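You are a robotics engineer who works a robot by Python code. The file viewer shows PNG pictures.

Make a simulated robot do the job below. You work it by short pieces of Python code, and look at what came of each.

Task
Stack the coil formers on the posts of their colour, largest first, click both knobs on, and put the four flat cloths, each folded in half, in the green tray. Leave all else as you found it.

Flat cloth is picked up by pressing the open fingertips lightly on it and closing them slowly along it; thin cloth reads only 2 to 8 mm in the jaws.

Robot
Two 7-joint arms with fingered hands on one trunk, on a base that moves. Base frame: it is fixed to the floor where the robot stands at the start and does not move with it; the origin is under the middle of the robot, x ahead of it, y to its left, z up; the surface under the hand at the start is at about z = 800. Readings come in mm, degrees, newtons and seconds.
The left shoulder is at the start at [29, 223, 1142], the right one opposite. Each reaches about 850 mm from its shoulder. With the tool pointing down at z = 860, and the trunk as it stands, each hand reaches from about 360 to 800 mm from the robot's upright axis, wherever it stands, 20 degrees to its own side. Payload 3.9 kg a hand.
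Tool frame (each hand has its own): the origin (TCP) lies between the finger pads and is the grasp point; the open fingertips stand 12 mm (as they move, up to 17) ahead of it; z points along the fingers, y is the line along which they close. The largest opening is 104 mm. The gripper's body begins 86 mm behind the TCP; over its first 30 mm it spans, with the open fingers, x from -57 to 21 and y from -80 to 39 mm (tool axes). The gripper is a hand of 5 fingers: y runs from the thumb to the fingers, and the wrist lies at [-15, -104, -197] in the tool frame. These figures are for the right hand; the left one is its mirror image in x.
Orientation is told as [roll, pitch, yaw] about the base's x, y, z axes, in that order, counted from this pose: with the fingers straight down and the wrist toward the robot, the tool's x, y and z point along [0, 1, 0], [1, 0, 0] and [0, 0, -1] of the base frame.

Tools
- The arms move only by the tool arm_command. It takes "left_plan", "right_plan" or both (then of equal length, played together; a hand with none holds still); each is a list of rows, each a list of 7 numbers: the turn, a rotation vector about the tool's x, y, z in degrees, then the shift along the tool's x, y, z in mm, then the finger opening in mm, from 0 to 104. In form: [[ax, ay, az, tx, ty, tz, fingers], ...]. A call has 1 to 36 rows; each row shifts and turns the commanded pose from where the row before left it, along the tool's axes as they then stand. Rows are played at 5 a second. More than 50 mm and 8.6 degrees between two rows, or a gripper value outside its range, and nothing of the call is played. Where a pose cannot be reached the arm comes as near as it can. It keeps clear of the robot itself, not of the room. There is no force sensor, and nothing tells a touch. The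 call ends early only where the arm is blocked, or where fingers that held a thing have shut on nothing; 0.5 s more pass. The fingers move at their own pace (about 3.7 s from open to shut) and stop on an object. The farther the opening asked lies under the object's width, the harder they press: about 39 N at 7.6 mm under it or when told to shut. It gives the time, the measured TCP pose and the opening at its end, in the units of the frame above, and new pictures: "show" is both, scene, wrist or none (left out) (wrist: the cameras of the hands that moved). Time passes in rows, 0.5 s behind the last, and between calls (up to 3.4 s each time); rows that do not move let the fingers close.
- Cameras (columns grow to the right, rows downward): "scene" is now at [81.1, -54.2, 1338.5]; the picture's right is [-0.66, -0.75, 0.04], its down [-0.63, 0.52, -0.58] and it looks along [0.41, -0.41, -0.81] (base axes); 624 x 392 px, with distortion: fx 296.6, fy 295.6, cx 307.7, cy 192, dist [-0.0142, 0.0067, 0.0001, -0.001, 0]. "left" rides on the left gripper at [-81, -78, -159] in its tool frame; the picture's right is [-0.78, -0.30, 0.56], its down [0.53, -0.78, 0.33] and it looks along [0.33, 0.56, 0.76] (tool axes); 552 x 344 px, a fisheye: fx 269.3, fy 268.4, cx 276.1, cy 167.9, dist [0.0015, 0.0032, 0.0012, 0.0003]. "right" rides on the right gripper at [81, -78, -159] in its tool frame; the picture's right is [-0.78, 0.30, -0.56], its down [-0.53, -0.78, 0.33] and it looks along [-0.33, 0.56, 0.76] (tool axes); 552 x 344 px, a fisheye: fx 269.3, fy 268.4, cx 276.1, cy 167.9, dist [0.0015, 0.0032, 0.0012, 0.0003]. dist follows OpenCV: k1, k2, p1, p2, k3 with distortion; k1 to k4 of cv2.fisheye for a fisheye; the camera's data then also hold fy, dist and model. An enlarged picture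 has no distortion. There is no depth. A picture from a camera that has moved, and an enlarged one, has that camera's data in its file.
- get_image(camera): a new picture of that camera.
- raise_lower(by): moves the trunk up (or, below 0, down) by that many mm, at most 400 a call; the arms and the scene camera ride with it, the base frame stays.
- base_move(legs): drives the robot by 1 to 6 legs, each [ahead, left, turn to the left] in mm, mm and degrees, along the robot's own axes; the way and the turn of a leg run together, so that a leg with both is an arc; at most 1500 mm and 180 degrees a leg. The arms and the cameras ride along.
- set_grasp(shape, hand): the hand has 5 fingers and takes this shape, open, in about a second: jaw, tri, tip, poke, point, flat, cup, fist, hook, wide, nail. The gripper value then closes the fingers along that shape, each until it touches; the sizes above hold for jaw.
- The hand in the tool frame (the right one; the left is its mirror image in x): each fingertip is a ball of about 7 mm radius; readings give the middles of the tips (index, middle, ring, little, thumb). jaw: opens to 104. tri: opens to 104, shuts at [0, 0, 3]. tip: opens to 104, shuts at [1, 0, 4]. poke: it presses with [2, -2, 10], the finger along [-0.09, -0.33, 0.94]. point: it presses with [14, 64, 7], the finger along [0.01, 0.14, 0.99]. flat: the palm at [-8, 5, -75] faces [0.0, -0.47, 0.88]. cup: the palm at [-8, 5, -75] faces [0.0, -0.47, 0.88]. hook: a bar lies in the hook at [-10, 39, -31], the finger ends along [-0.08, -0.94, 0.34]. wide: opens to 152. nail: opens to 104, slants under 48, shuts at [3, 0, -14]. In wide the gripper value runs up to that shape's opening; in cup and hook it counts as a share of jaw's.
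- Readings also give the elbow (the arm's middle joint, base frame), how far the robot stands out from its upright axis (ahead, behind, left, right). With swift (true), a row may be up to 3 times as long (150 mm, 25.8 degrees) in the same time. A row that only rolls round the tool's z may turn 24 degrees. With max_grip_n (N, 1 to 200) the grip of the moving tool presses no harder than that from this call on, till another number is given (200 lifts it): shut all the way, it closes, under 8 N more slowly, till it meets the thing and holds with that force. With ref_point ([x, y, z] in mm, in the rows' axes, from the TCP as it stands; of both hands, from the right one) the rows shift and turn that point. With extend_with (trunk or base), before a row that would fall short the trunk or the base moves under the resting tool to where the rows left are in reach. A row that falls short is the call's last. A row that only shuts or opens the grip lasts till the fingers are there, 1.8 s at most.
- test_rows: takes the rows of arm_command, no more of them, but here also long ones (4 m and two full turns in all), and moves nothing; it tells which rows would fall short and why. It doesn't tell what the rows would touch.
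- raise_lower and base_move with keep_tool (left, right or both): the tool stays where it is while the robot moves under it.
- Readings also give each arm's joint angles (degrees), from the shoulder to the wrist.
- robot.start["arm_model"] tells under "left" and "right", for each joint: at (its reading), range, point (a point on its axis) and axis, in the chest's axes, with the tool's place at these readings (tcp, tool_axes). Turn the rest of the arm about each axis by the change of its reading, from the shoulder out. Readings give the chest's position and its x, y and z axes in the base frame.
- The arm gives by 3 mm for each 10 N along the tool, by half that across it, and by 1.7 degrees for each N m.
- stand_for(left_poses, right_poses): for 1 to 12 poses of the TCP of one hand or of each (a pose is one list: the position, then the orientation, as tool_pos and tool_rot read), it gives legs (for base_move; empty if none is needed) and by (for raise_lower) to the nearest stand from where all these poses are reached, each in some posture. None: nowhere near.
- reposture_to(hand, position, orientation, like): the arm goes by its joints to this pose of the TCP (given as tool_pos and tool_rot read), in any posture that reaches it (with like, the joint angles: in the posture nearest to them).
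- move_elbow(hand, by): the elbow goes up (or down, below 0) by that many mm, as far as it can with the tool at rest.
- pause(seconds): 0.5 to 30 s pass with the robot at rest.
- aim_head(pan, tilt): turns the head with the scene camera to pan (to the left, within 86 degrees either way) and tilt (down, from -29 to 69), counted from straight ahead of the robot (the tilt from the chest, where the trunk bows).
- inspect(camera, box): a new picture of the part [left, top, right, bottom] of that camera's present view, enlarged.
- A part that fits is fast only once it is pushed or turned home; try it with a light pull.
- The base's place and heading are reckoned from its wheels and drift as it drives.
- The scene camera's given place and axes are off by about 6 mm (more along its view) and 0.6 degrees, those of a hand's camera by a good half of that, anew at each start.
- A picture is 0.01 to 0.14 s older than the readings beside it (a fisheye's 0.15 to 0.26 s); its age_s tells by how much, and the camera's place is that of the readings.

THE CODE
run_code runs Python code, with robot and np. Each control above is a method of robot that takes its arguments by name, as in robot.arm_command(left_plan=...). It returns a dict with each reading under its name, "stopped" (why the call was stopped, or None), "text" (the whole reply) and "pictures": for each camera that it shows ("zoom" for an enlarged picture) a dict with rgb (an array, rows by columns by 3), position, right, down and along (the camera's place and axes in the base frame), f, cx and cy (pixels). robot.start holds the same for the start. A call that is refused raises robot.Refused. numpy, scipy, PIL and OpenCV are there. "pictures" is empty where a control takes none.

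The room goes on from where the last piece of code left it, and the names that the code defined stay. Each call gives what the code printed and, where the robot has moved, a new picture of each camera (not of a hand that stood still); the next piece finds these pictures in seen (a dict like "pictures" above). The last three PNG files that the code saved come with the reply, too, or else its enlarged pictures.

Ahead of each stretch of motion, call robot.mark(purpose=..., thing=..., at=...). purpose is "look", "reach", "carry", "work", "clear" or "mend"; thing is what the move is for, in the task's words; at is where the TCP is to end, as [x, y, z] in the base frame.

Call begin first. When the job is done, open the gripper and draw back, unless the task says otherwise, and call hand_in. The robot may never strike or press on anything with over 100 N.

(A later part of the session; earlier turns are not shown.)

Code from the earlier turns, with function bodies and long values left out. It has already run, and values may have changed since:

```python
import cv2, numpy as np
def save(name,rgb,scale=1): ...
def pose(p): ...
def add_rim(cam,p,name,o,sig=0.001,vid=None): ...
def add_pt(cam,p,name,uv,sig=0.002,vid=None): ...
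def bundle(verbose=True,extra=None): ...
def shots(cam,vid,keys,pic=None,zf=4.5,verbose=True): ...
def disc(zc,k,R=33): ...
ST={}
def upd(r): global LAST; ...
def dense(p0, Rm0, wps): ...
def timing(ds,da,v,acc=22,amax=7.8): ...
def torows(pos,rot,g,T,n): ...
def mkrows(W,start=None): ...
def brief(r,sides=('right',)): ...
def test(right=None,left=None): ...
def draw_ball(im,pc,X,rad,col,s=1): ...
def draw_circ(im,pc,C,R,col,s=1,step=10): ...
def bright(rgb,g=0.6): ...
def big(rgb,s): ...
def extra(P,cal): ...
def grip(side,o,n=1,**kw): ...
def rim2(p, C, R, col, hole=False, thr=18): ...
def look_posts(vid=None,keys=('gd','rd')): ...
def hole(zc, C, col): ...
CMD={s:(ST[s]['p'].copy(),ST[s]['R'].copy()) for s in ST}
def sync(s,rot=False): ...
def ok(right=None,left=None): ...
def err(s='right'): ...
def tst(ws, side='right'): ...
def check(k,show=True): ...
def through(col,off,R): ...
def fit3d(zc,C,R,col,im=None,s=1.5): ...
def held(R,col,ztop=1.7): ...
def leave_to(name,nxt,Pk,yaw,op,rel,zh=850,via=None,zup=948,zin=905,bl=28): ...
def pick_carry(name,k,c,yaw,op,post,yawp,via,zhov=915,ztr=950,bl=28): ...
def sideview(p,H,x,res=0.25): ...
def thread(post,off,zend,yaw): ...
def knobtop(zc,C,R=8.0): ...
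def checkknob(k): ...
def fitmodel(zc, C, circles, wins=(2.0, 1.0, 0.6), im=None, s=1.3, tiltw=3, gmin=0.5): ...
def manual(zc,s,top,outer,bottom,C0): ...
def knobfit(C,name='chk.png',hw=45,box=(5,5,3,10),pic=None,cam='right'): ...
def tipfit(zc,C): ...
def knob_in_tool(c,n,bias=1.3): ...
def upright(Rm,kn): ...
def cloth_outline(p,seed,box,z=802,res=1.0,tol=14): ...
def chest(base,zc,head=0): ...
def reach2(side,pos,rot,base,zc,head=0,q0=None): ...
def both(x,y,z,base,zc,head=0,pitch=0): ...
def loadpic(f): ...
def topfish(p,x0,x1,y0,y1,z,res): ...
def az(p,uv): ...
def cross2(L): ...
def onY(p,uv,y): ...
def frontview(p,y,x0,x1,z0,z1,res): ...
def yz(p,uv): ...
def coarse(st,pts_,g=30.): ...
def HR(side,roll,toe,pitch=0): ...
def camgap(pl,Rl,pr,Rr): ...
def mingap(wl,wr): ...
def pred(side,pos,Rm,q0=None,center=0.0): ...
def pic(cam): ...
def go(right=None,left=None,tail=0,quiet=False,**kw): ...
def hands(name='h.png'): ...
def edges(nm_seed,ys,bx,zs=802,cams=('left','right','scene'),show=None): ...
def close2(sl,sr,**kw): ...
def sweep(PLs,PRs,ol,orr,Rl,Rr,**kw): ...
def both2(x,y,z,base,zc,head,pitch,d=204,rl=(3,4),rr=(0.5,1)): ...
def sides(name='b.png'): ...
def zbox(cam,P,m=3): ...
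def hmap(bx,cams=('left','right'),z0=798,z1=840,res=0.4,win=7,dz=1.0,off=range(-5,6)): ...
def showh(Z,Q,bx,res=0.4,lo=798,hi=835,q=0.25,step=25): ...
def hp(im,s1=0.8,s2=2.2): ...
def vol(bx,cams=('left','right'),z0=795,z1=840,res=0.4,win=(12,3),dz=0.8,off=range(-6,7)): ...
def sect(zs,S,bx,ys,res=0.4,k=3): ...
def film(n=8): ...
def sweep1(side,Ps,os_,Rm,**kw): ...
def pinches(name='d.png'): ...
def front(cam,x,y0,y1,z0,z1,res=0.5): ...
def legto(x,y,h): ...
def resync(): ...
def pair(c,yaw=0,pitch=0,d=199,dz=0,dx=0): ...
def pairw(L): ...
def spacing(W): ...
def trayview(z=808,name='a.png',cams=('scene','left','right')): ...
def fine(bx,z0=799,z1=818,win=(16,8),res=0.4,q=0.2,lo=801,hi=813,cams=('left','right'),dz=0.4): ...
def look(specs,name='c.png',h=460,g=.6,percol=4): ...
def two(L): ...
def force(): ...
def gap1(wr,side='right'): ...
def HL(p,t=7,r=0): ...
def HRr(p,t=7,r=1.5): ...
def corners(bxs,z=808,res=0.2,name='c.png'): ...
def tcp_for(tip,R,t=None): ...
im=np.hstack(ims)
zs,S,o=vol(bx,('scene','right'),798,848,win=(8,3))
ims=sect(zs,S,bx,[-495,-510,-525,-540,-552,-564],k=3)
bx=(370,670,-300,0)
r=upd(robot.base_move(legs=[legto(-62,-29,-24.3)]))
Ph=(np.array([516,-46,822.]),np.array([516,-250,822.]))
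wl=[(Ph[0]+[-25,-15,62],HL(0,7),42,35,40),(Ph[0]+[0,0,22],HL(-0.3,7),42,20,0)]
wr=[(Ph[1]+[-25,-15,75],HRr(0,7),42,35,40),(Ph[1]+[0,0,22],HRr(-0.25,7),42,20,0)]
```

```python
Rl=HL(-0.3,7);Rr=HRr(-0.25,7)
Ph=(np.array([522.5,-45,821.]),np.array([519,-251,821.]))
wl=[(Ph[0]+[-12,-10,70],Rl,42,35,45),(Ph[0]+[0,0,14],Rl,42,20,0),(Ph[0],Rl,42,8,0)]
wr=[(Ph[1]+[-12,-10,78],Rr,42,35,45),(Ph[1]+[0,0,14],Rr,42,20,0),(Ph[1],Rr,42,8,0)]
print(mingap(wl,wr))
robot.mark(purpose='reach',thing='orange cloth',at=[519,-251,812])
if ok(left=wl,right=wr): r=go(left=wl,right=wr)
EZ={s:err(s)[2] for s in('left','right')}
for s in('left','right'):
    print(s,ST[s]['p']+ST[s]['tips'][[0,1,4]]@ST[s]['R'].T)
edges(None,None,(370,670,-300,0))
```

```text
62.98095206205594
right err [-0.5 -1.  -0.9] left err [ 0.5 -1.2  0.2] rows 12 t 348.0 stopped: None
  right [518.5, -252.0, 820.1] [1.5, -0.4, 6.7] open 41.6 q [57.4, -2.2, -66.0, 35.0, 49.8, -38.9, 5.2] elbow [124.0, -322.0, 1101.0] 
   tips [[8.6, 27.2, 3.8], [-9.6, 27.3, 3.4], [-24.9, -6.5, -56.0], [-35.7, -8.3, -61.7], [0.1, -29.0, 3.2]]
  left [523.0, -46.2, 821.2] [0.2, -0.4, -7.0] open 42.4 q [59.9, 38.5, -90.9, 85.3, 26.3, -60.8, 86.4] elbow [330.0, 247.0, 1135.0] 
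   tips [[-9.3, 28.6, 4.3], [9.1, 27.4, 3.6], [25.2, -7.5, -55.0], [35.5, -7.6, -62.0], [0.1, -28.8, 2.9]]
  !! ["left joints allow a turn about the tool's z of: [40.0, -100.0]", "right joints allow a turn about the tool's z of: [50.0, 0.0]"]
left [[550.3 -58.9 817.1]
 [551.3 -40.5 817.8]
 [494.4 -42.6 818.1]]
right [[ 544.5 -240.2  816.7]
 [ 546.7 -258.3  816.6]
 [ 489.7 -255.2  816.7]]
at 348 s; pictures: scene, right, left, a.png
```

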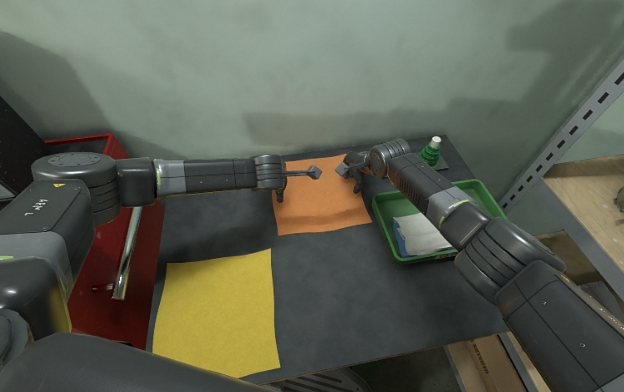

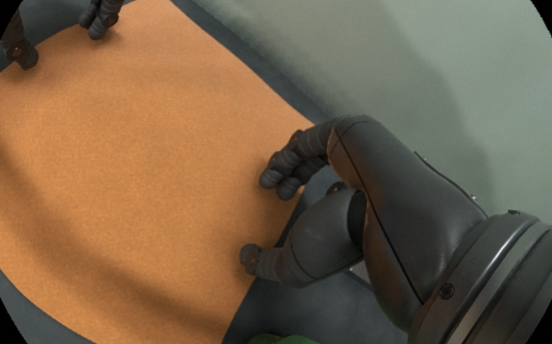

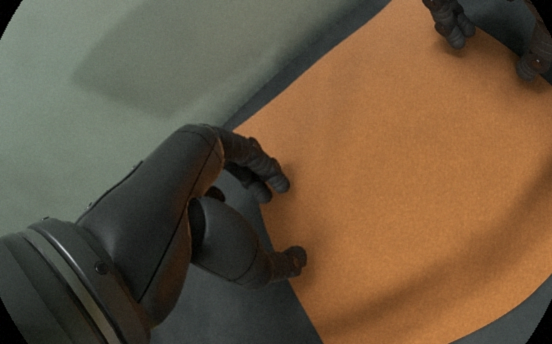

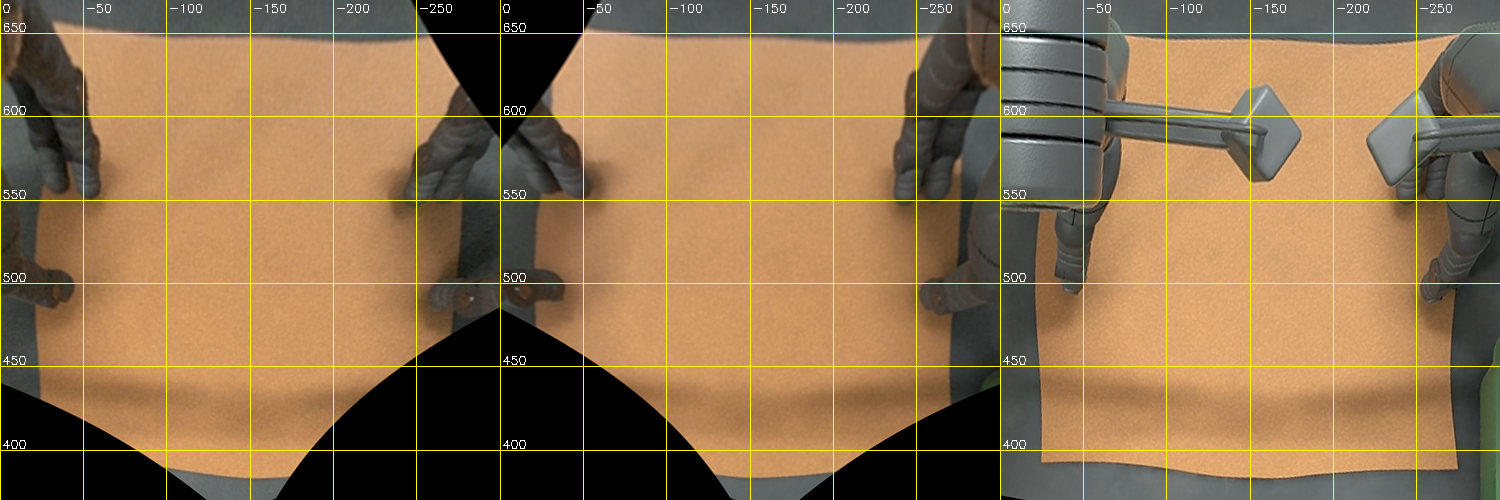

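```python
P1=[np.array([*Ph[i][:2],812.8-1.35-EZ[s]]) for i,s in enumerate(('left','right'))]
r=go(left=[(P1[0],Rl,42,4,0)],right=[(P1[1],Rr,42,4,0)],max_grip_n=7)
print(force())
for s in('left','right'):
    print(s,ST[s]['p']+ST[s]['tips'][[0,1,4]]@ST[s]['R'].T)
look([('right',[522,-48,803],45),('left',[518,-250,803],45)],h=700,percol=2)
```

```text
right err [-0.4 -0.8  0.8] left err [-0.1 -1.1  1.3] rows 3 t 349.0 stopped: None
  right [518.6, -251.8, 813.1] [1.5, -0.4, 6.8] open 41.8 q [58.9, -2.8, -72.0, 32.1, 55.6, -36.0, 5.1] elbow [129.0, -320.0, 1107.0] 
   tips [[8.6, 27.2, 3.8], [-9.6, 27.3, 3.4], [-24.9, -6.5, -56.0], [-35.7, -8.3, -61.7], [0.1, -29.0, 3.2]]
  left [522.4, -46.1, 812.5] [0.2, -0.5, -7.0] open 42.4 q [59.1, 37.9, -91.1, 84.0, 25.6, -59.8, 86.8] elbow [328.0, 245.0, 1131.0] 
   tips [[-9.3, 28.6, 4.3], [9.1, 27.4, 3.6], [25.2, -7.5, -55.0], [35.5, -7.6, -62.0], [0.1, -28.8, 2.9]]
  !! ["left joints allow a turn about the tool's z of: [40.0, -100.0]", "right joints allow a turn about the tool's z of: [50.0, 0.0]"]
{'left': np.float64(3.5), 'right': np.float64(5.5)}
left [[549.7 -58.8 808.4]
 [550.7 -40.4 809.2]
 [493.9 -42.5 809.3]]
right [[ 544.6 -239.9  809.7]
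 [ 546.9 -258.   809.6]
 [ 489.8 -255.   809.7]]
at 349 s; pictures: scene, right, left, c.png
```

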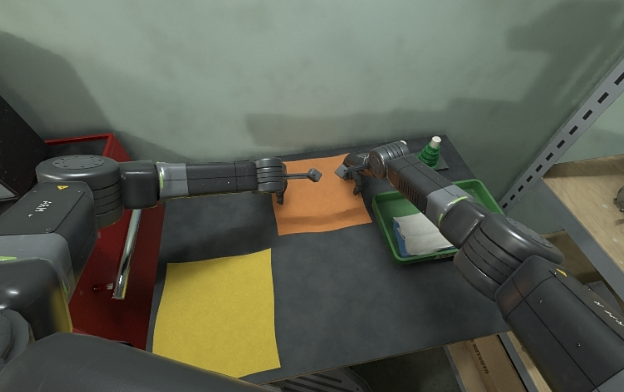

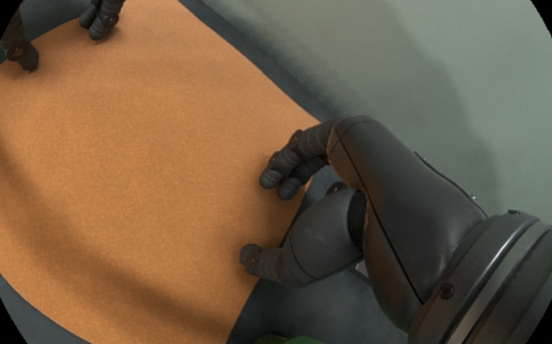

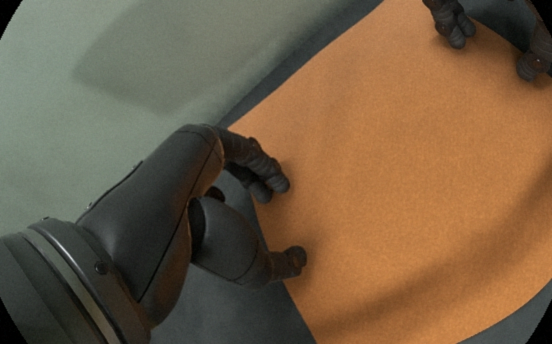

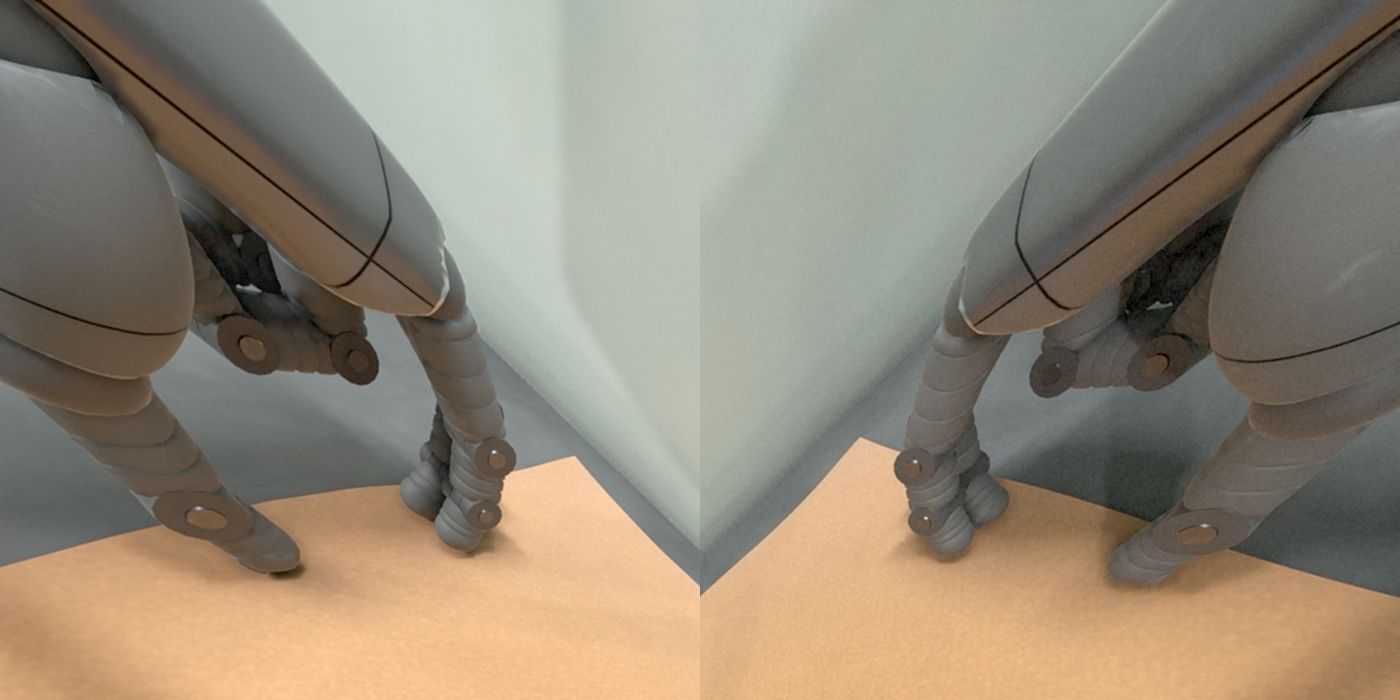

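```python
def contacts():
    sp=[]
    for s,c in(('left','right'),('right','left')):
        T=ST[s]['p']+ST[s]['tips'][[0,1,4]]@ST[s]['R'].T
        sp+=[(c,T[2]-[0,0,5],13),(c,T[0]-[0,0,5],13)]
    for s in('left','right'):
        T=ST[s]['p']+ST[s]['tips'][[0,1,4]]@ST[s]['R'].T
        sp+=[(s,T[2]-[0,0,5],16),(s,T[:2].mean(0)-[0,0,5],16)]
    look(sp,h=460,g=.7)
contacts()
```

```text
at 349 s; pictures: c.png
```

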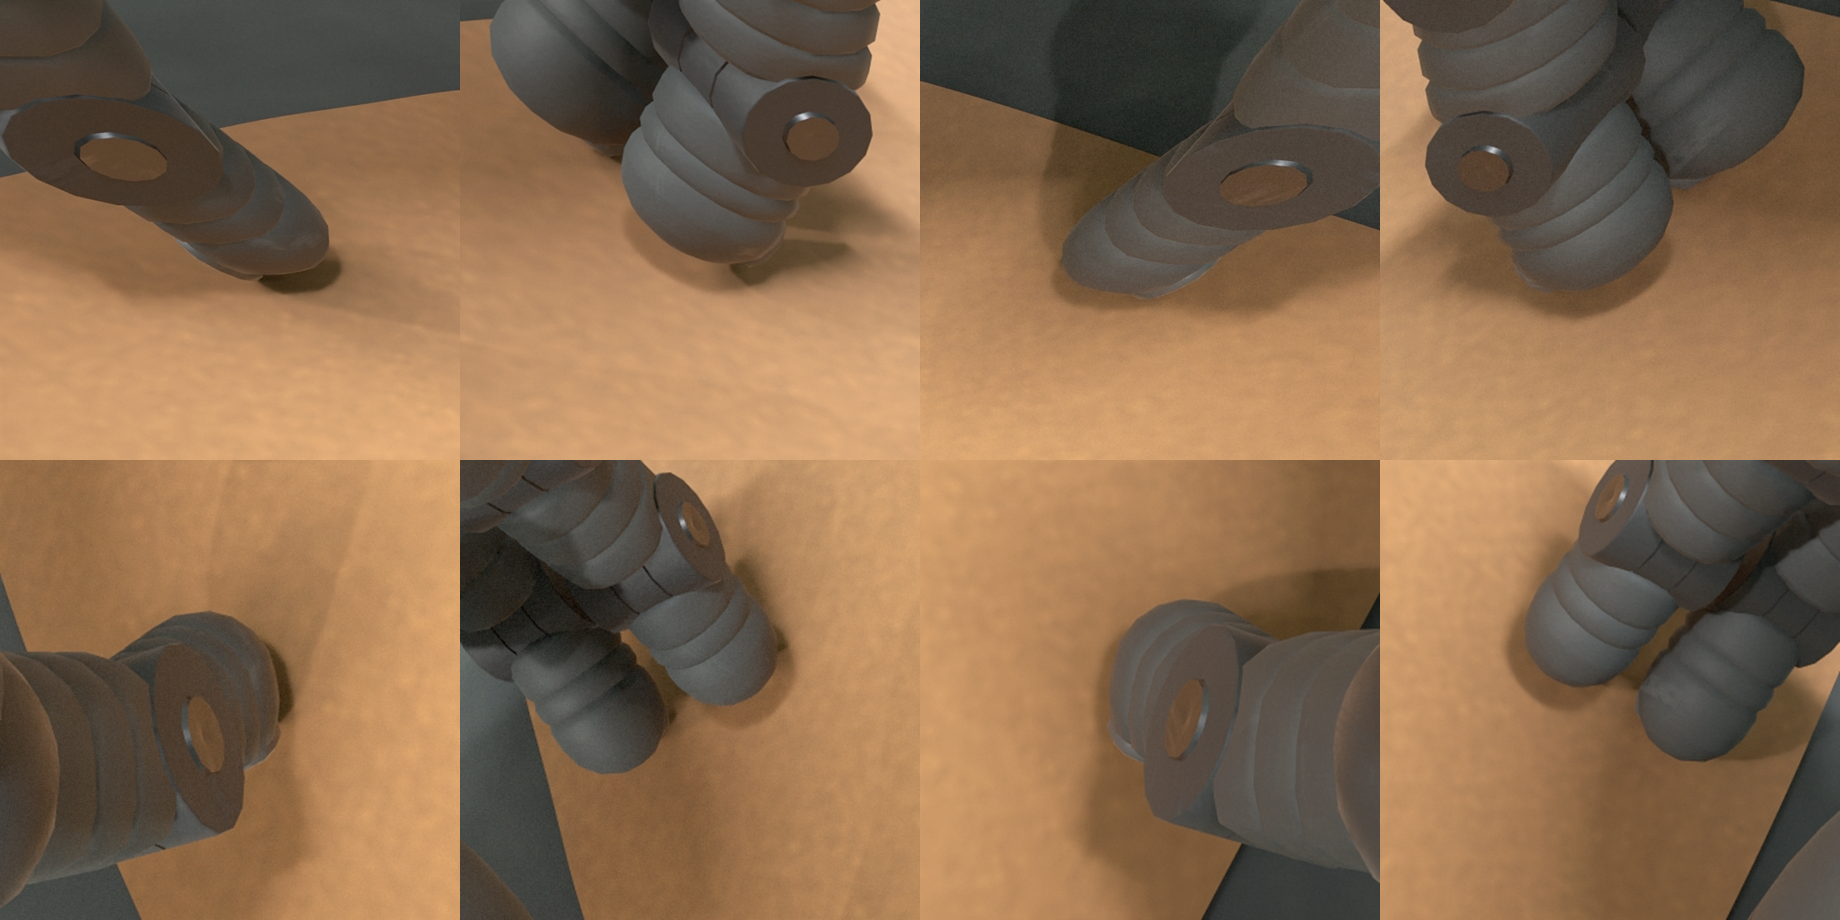

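```python
robot.mark(purpose='work',thing='orange cloth',at=[519,-251,812])
r=sweep([CMD['left'][0]+[0,0,-0.25]],[CMD['right'][0]+[0,0,0.1]],[0],[0],Rl,Rr,max_grip_n=7)
print(force())
edges(None,None,(370,670,-300,0));pinches()
```

```text
t 351.9 stopped: None
  left [521.5, -47.1, 813.4] [0.0, -0.2, -7.2] open 0.0 q [59.2, 37.9, -91.0, 83.9, 26.0, -59.5, 86.5] elbow [329.0, 245.0, 1131.0] 
   tips [[-9.8, 0.3, 3.6], [8.3, 2.4, 4.3], [24.9, -6.9, -61.6], [36.0, -7.8, -66.6], [-0.1, -9.9, 3.6]]
  right [517.6, -252.2, 812.3] [1.5, -0.4, 6.7] open 0.0 q [58.9, -2.9, -71.9, 31.8, 55.8, -35.9, 4.8] elbow [129.0, -319.0, 1107.0] 
   tips [[8.8, 0.7, 3.0], [-8.7, 4.6, 2.7], [-24.7, -7.0, -59.9], [-35.7, -7.6, -65.5], [-1.0, -3.7, 3.2]]
  !! ["left joints allow a turn about the tool's z of: [40.0, -100.0]", "right joints allow a turn about the tool's z of: [50.0, 0.0]"]
err [-1.  -2.1  2.4] [-1.4 -1.2 -0.1]
{'left': np.float64(7.3), 'right': np.float64(2.5)}
at 352 s; pictures: scene, right, left, a.png, d.png
```

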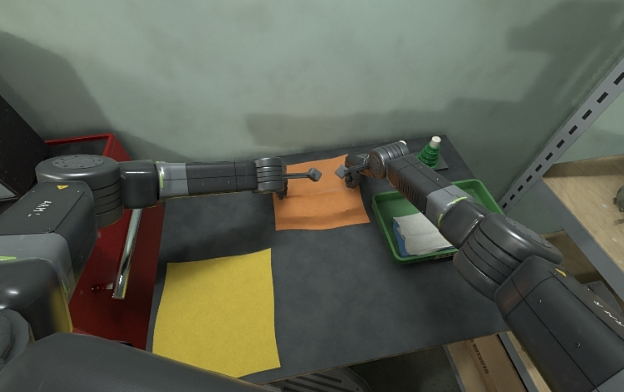

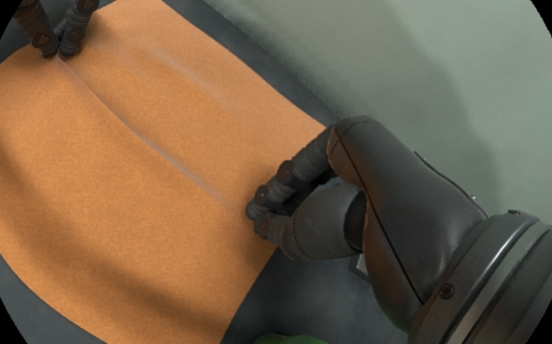

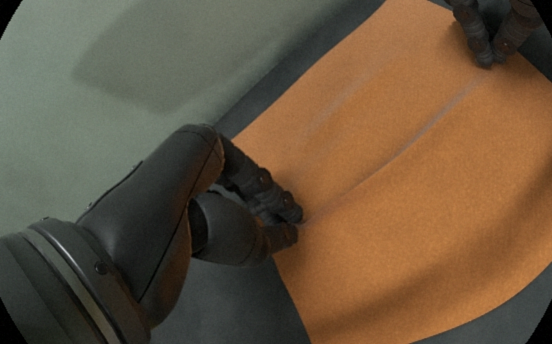

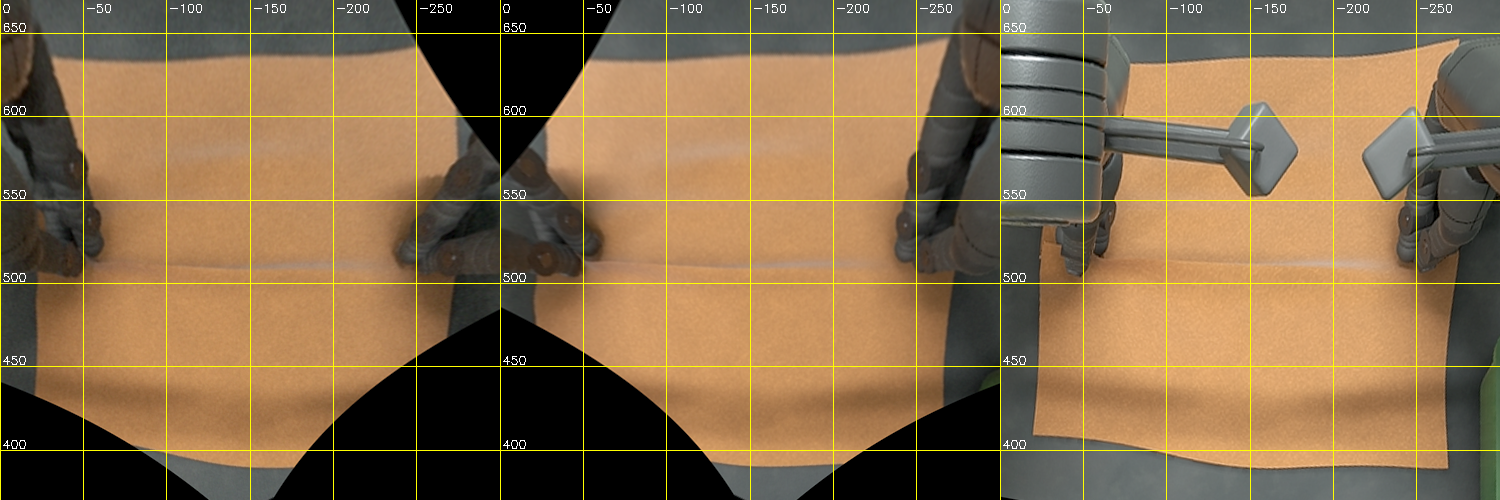

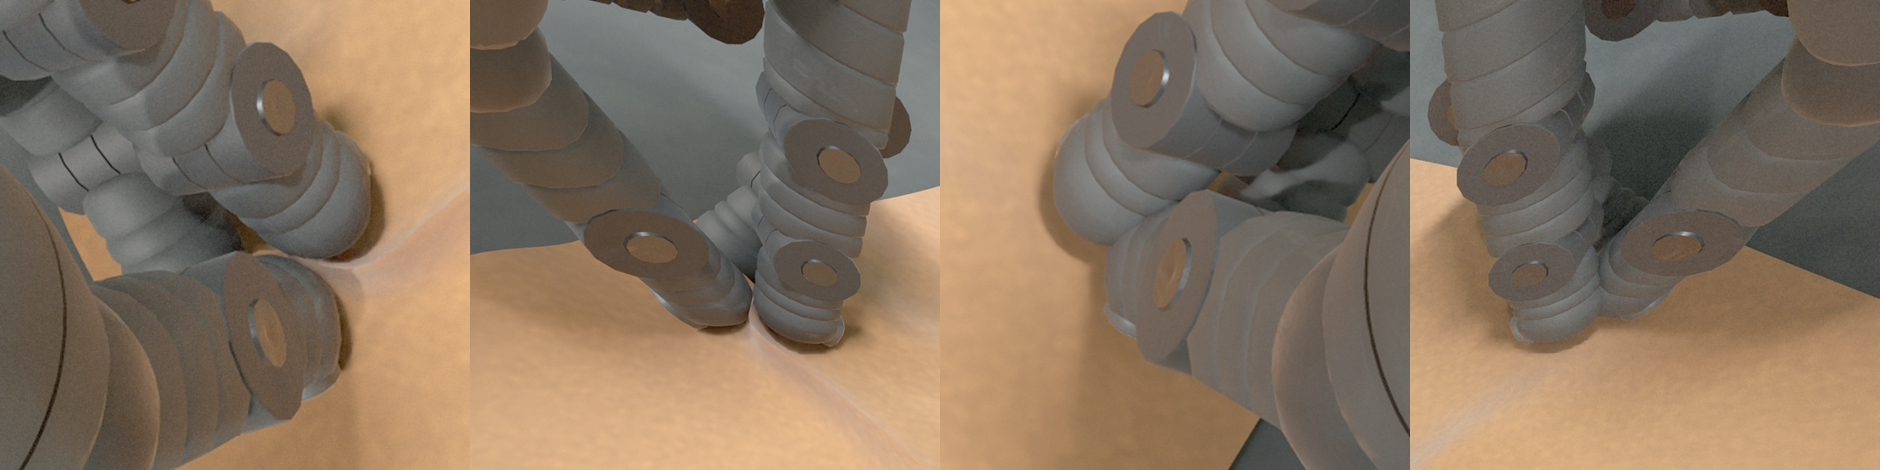

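```python
look([('scene',[517,-38,806],26),('left',[517,-36,806],22),('right',[517,-45,806],18)],h=620,percol=3,g=.55)
```

```text
at 352 s; pictures: c.png
```

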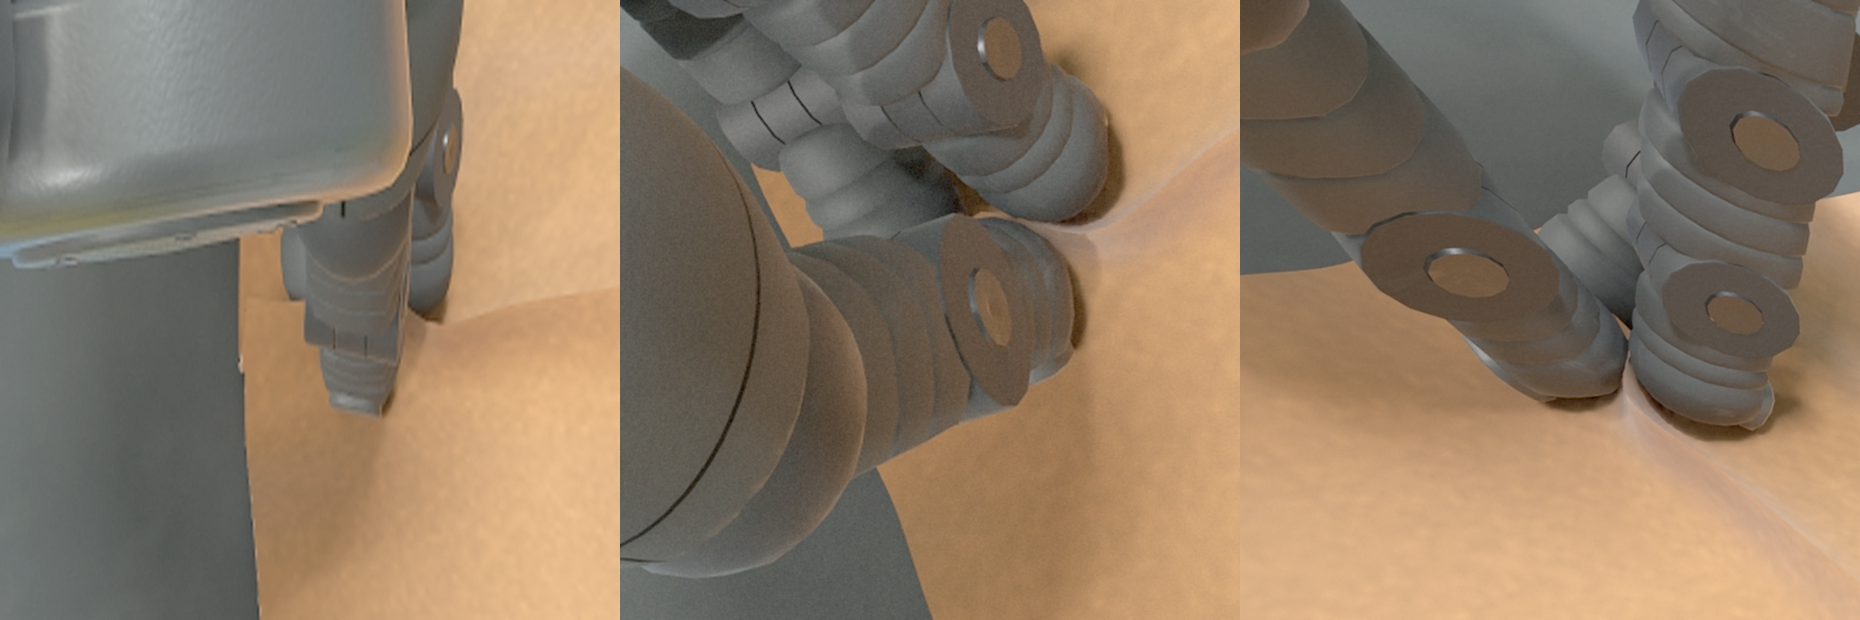

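```python
robot.mark(purpose='mend',thing='orange cloth',at=[519,-251,821])
pl=np.array([521,-45,821.]);pr=np.array([517,-251,821.])
PL=[CMD['left'][0]+[0,0,6],pl]+[pl]*1;PR=[CMD['right'][0]+[0,0,6],pr]+[pr]*1
r=sweep(PL,PR,[0,14,62],[0,14,62],Rl,Rr,max_grip_n=7)
EZ2={s:err(s)[2] for s in('left','right')};print(EZ2)
edges(None,None,(370,670,-300,0))
look([('scene',[517,-38,806],34),('left',[517,-40,806],34),('right',[517,-45,806],34)],h=620,percol=3,g=.55)
```

```text
t 353.7 stopped: None
  left [521.2, -46.2, 821.7] [0.1, -0.3, -7.1] open 63.2 q [59.7, 38.6, -90.7, 85.7, 26.3, -60.8, 86.4] elbow [329.0, 248.0, 1135.0] 
   tips [[-8.0, 37.5, 4.3], [8.0, 38.3, 4.0], [25.7, -6.9, -55.6], [37.3, -8.1, -62.2], [0.3, -38.4, 2.3]]
  right [516.3, -252.1, 820.7] [1.5, -0.4, 6.7] open 62.8 q [60.2, -0.4, -76.8, 36.6, 56.9, -36.4, 9.8] elbow [127.0, -333.0, 1112.0] 
   tips [[8.9, 36.7, 3.7], [-9.3, 38.0, 3.5], [-24.9, -6.9, -55.8], [-36.3, -8.5, -61.5], [0.5, -39.5, 3.8]]
  !! ["left joints allow a turn about the tool's z of: [50.0, -100.0]", "right joints allow a turn about the tool's z of: [50.0, 0.0]"]
err [ 0.2 -1.2  0.7] [-0.7 -1.1 -0.3]
{'left': np.float64(0.7000000000000455), 'right': np.float64(-0.2999999999999545)}
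at 354 s; pictures: scene, right, left, a.png, c.png
```

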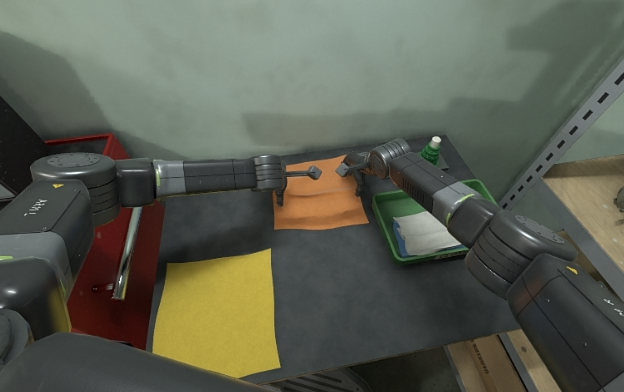

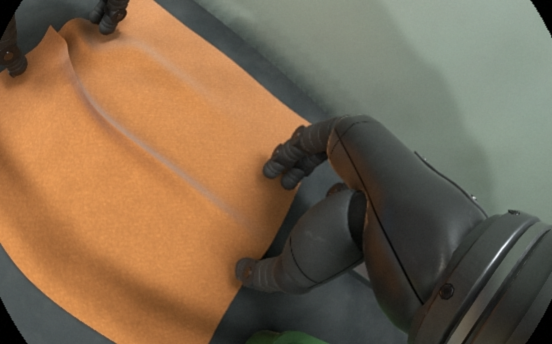

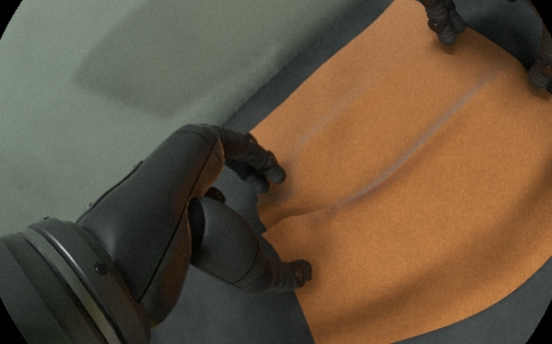

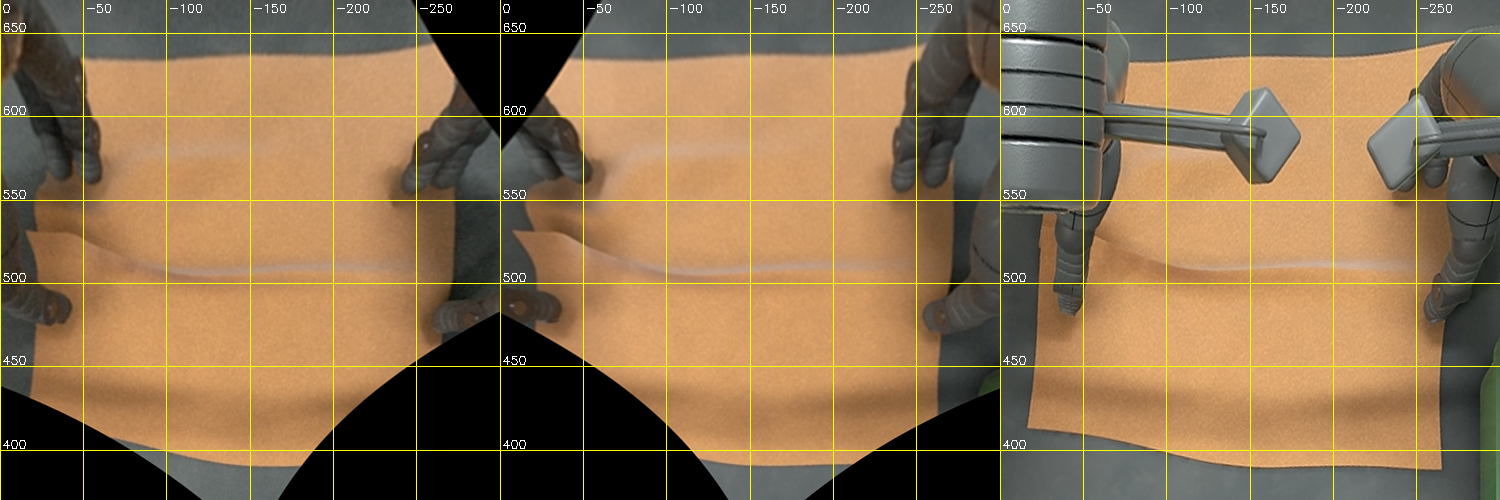

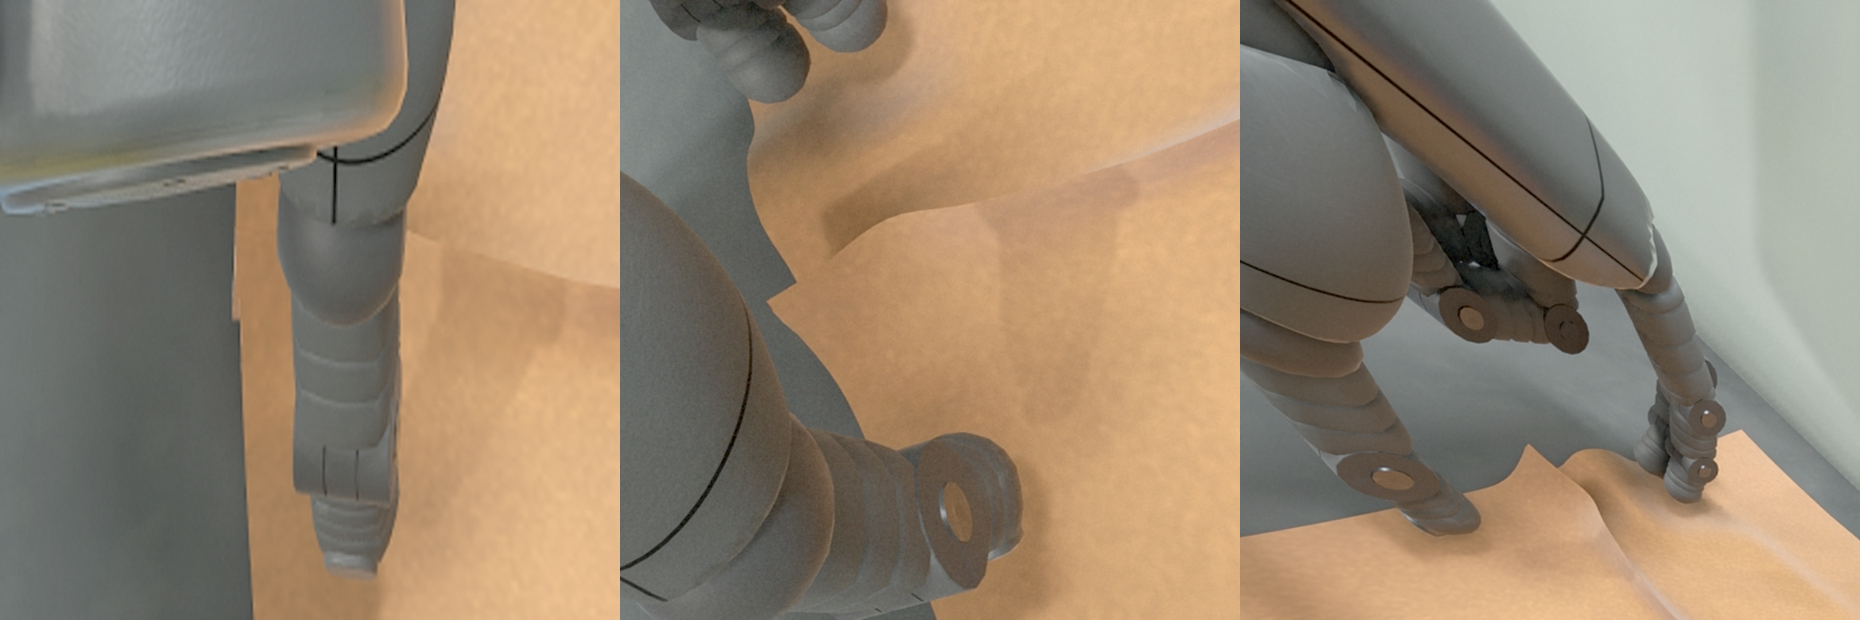

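```python
robot.mark(purpose='reach',thing='orange cloth',at=[517,-251,812])
PL=[[522,-44,821],[522,-44,820],[522,-44,816],[522,-44,813],[522,-44,811.0]]
PR=[[517,-249,820],[517.5,-249,818],[517.5,-249,816],[517.5,-249,813.5],[517.5,-249,811.9]]
r=sweep(PL,PR,[46]*5,[66]*5,Rl,Rr,max_grip_n=7)
print(force())
for s in('left','right'):
    print(s,ST[s]['p']+ST[s]['tips'][[0,1,4]]@ST[s]['R'].T)
edges(None,None,(370,670,-300,0))
```

```text
t 355.2 stopped: None
  left [522.3, -44.9, 812.7] [0.0, -0.4, -7.1] open 44.5 q [59.8, 38.1, -92.2, 84.2, 26.0, -59.3, 87.4] elbow [330.0, 246.0, 1134.0] 
   tips [[-8.7, 29.8, 4.4], [9.4, 29.1, 4.0], [24.7, -6.7, -54.7], [35.5, -8.1, -61.7], [-0.4, -30.1, 3.1]]
  right [517.6, -250.1, 812.6] [1.5, -0.4, 6.7] open 67.2 q [61.2, -1.9, -81.2, 33.0, 61.8, -33.7, 8.7] elbow [132.0, -326.0, 1115.0] 
   tips [[9.3, 38.9, 3.9], [-9.0, 39.6, 4.0], [-24.9, -6.9, -55.8], [-36.3, -8.5, -61.5], [0.0, -42.1, 2.7]]
  !! ["left joints allow a turn about the tool's z of: [40.0, -100.0]", "right joints allow a turn about the tool's z of: [50.0, 0.0]"]
err [ 0.3 -0.9  1.7] [ 0.1 -1.1  0.7]
{'left': np.float64(5.0), 'right': np.float64(5.3)}
left [[550.8 -57.2 808.5]
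 [552.4 -39.2 808.9]
 [492.4 -41.6 809.4]]
right [[ 555.2 -236.2  809.2]
 [ 558.  -254.3  808.6]
 [ 475.8 -254.9  809.6]]
at 355 s; pictures: scene, right, left, a.png
```

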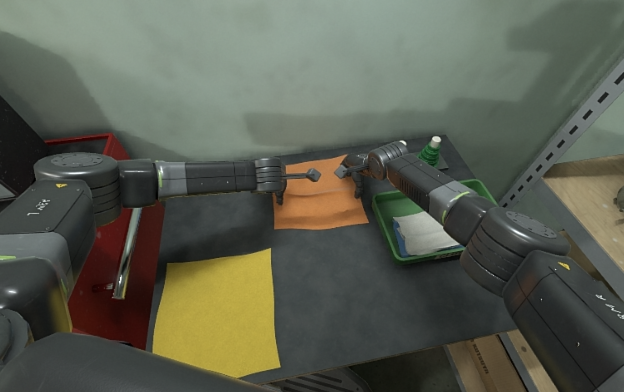

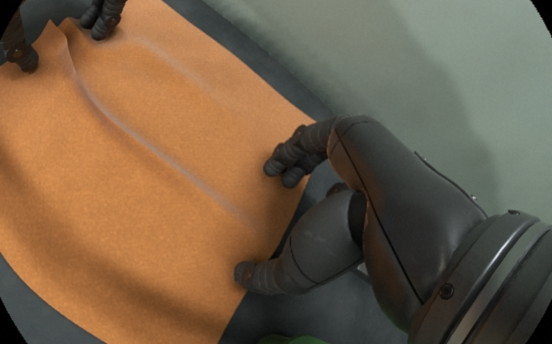

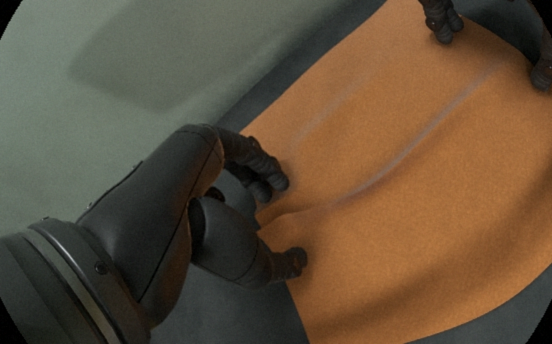

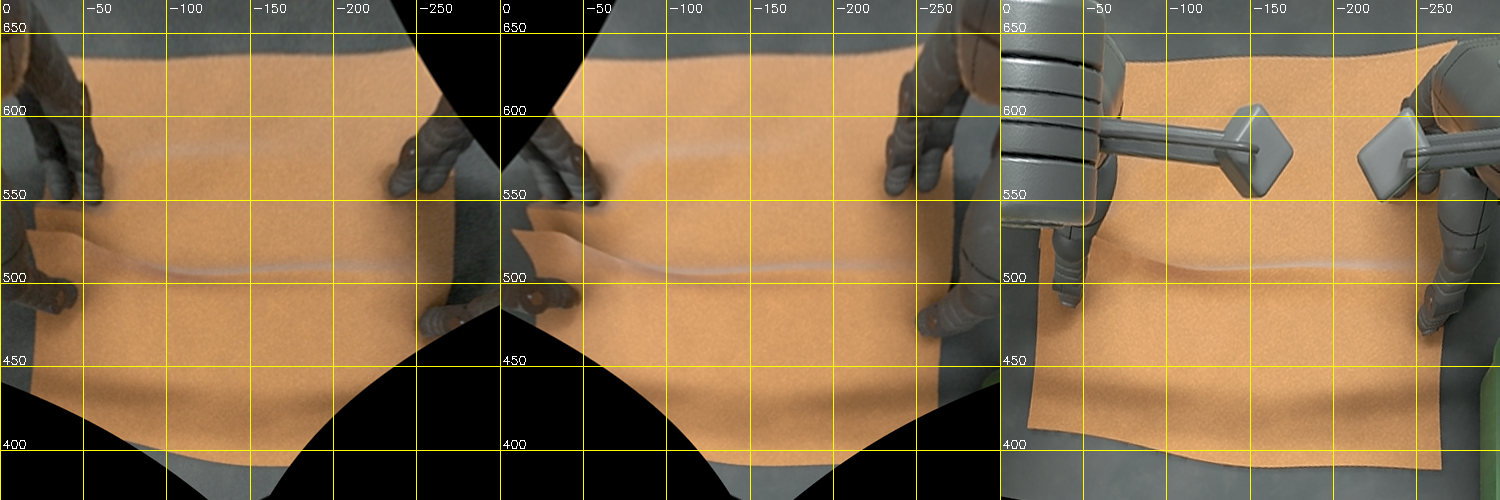

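```python
robot.mark(purpose='work',thing='orange cloth',at=[517,-250,812])
r=close2([0],[0],max_grip_n=7)
print(force())
edges(None,None,(370,670,-300,0));pinches()
```

```text
t 359.0 stopped: None
  left [523.8, -45.0, 814.4] [-0.1, -0.6, -7.1] open 0.0 q [59.9, 38.2, -92.1, 84.1, 26.0, -59.3, 87.4] elbow [330.0, 246.0, 1134.0] 
   tips [[-10.4, 6.4, 4.7], [7.7, 6.1, 4.6], [24.6, -5.7, -64.4], [37.2, -5.9, -70.5], [-1.2, -10.4, 4.3]]
  right [516.5, -249.5, 812.9] [1.5, -0.3, 6.8] open 0.0 q [61.2, -1.8, -81.2, 33.3, 61.6, -34.0, 8.9] elbow [131.0, -326.0, 1115.0] 
   tips [[8.2, -1.1, 2.6], [-8.6, 2.2, 2.5], [-24.0, -6.4, -59.8], [-36.6, -7.3, -66.0], [0.4, -13.1, 2.5]]
  !! ["left joints allow a turn about the tool's z of: [40.0, -100.0]", "right joints allow a turn about the tool's z of: [50.0, 0.0]"]
err [ 1.8 -1.   3.4] [-1.  -0.5  1. ]
{'left': np.float64(10.7), 'right': np.float64(6.3)}
at 359 s; pictures: scene, right, left, a.png, d.png
```

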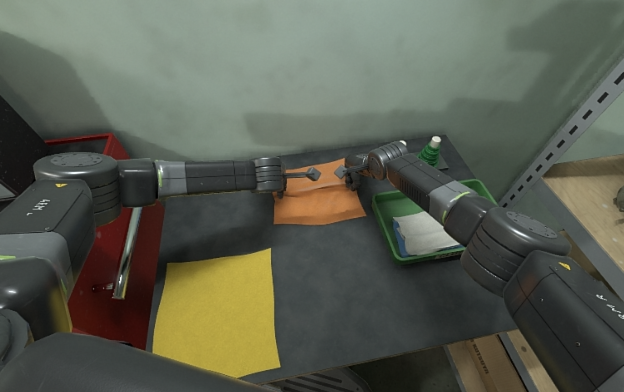

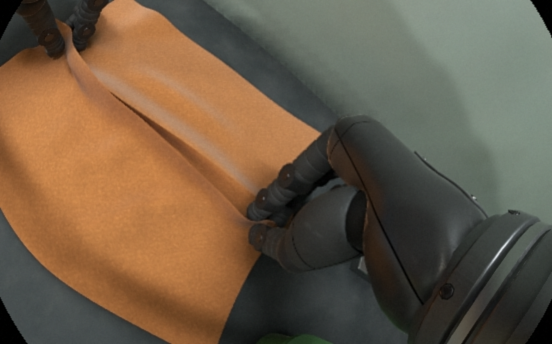

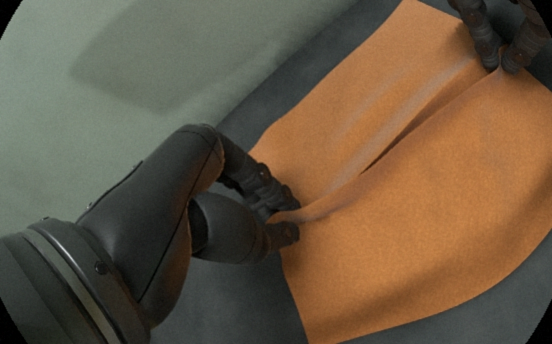

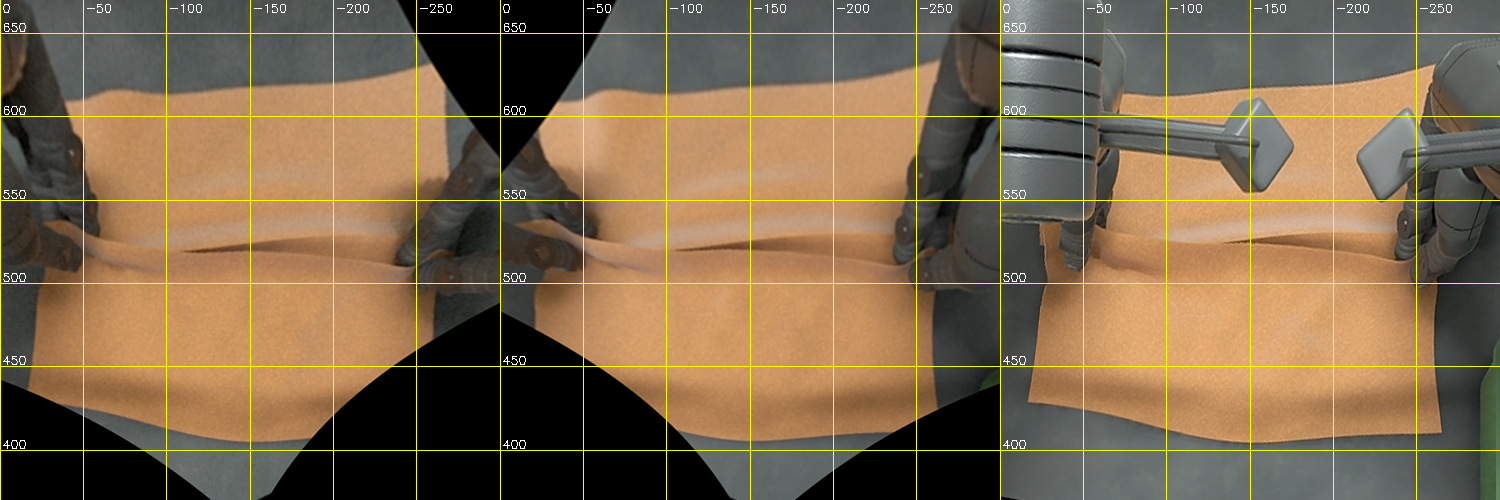

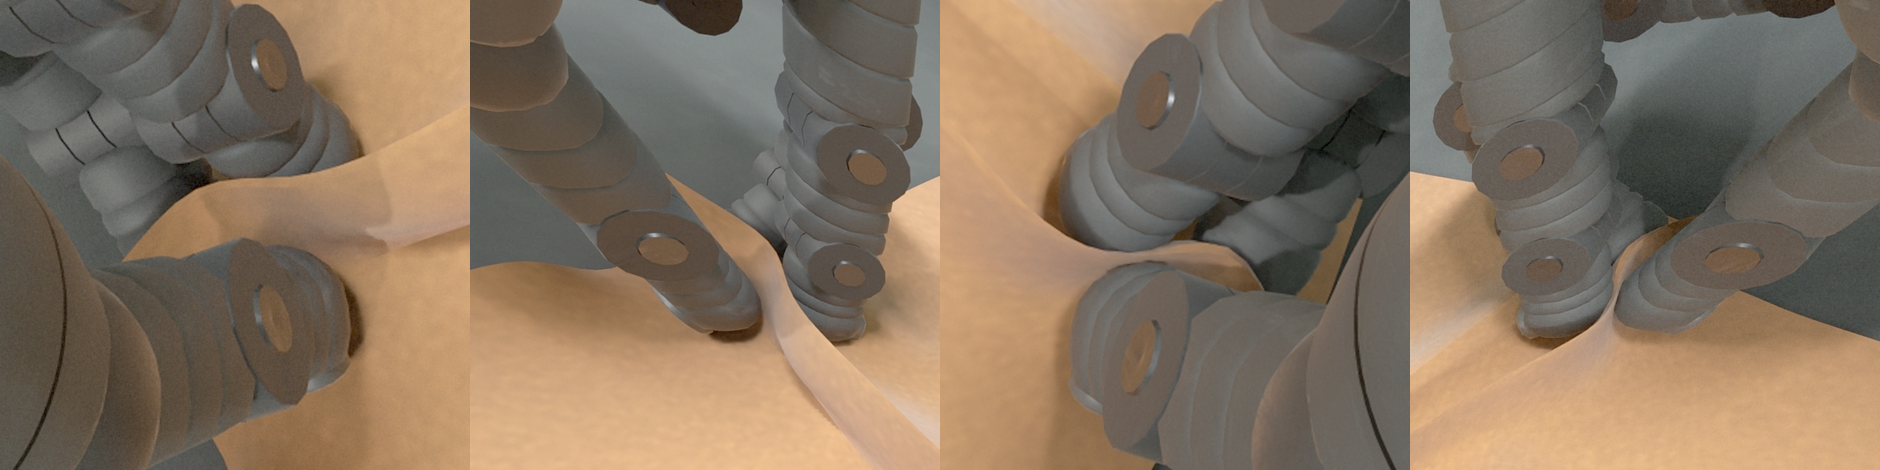

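```python
robot.mark(purpose='carry',thing='orange cloth',at=[500,-255,975])
pl,pr=CMD['left'][0],CMD['right'][0]
wl=[(pl+[0,0,22],Rl,0,7,0),(np.array([516,-45,900.]),HL(1,7),0,16,30),(np.array([496,-52,972.]),HL(4,7),0,20,0)]
wr=[(pr+[0,0,21],Rr,0,7,0),(np.array([517,-250,900.]),HRr(1,7),0,16,30),(np.array([499,-257,972.]),HRr(4,7),0,20,0)]
print(mingap(wl,wr))
if ok(left=wl,right=wr): r=go(left=wl,right=wr,max_grip_n=11)
pinches()
save('a.png',front('scene',495,-300,-5,800,1000,0.35))
```

```text
61.89141363951418
right err [-0.4 -0.1  0.4] left err [ 0.6 -0.9  0.8] rows 12 t 362.0 stopped: None
  right [498.6, -257.1, 972.4] [2.1, 3.9, 6.8] open 0.0 q [74.2, 10.5, -78.7, 61.6, 62.4, -57.8, 22.1] elbow [127.0, -402.0, 1185.0] 
   tips [[9.7, 0.4, 3.6], [-10.2, 1.3, 2.9], [-24.7, -4.3, -65.1], [-37.2, -6.4, -70.7], [-0.5, -11.1, 2.7]]
  left [496.6, -52.9, 972.8] [-0.6, 4.0, -7.1] open 0.0 q [73.7, 44.8, -84.9, 102.8, 44.8, -78.3, 79.8] elbow [346.0, 271.0, 1203.0] 
   tips [[-9.1, 3.6, 4.9], [8.8, 5.1, 5.4], [25.1, -4.0, -64.9], [37.3, -6.3, -70.8], [0.0, -8.7, 4.0]]
  !! ["left joints allow a turn about the tool's z of: [170.0, -130.0]", "right joints allow a turn about the tool's z of: [80.0, -50.0]"]
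at 363 s; pictures: scene, right, left, d.png, a.png
```

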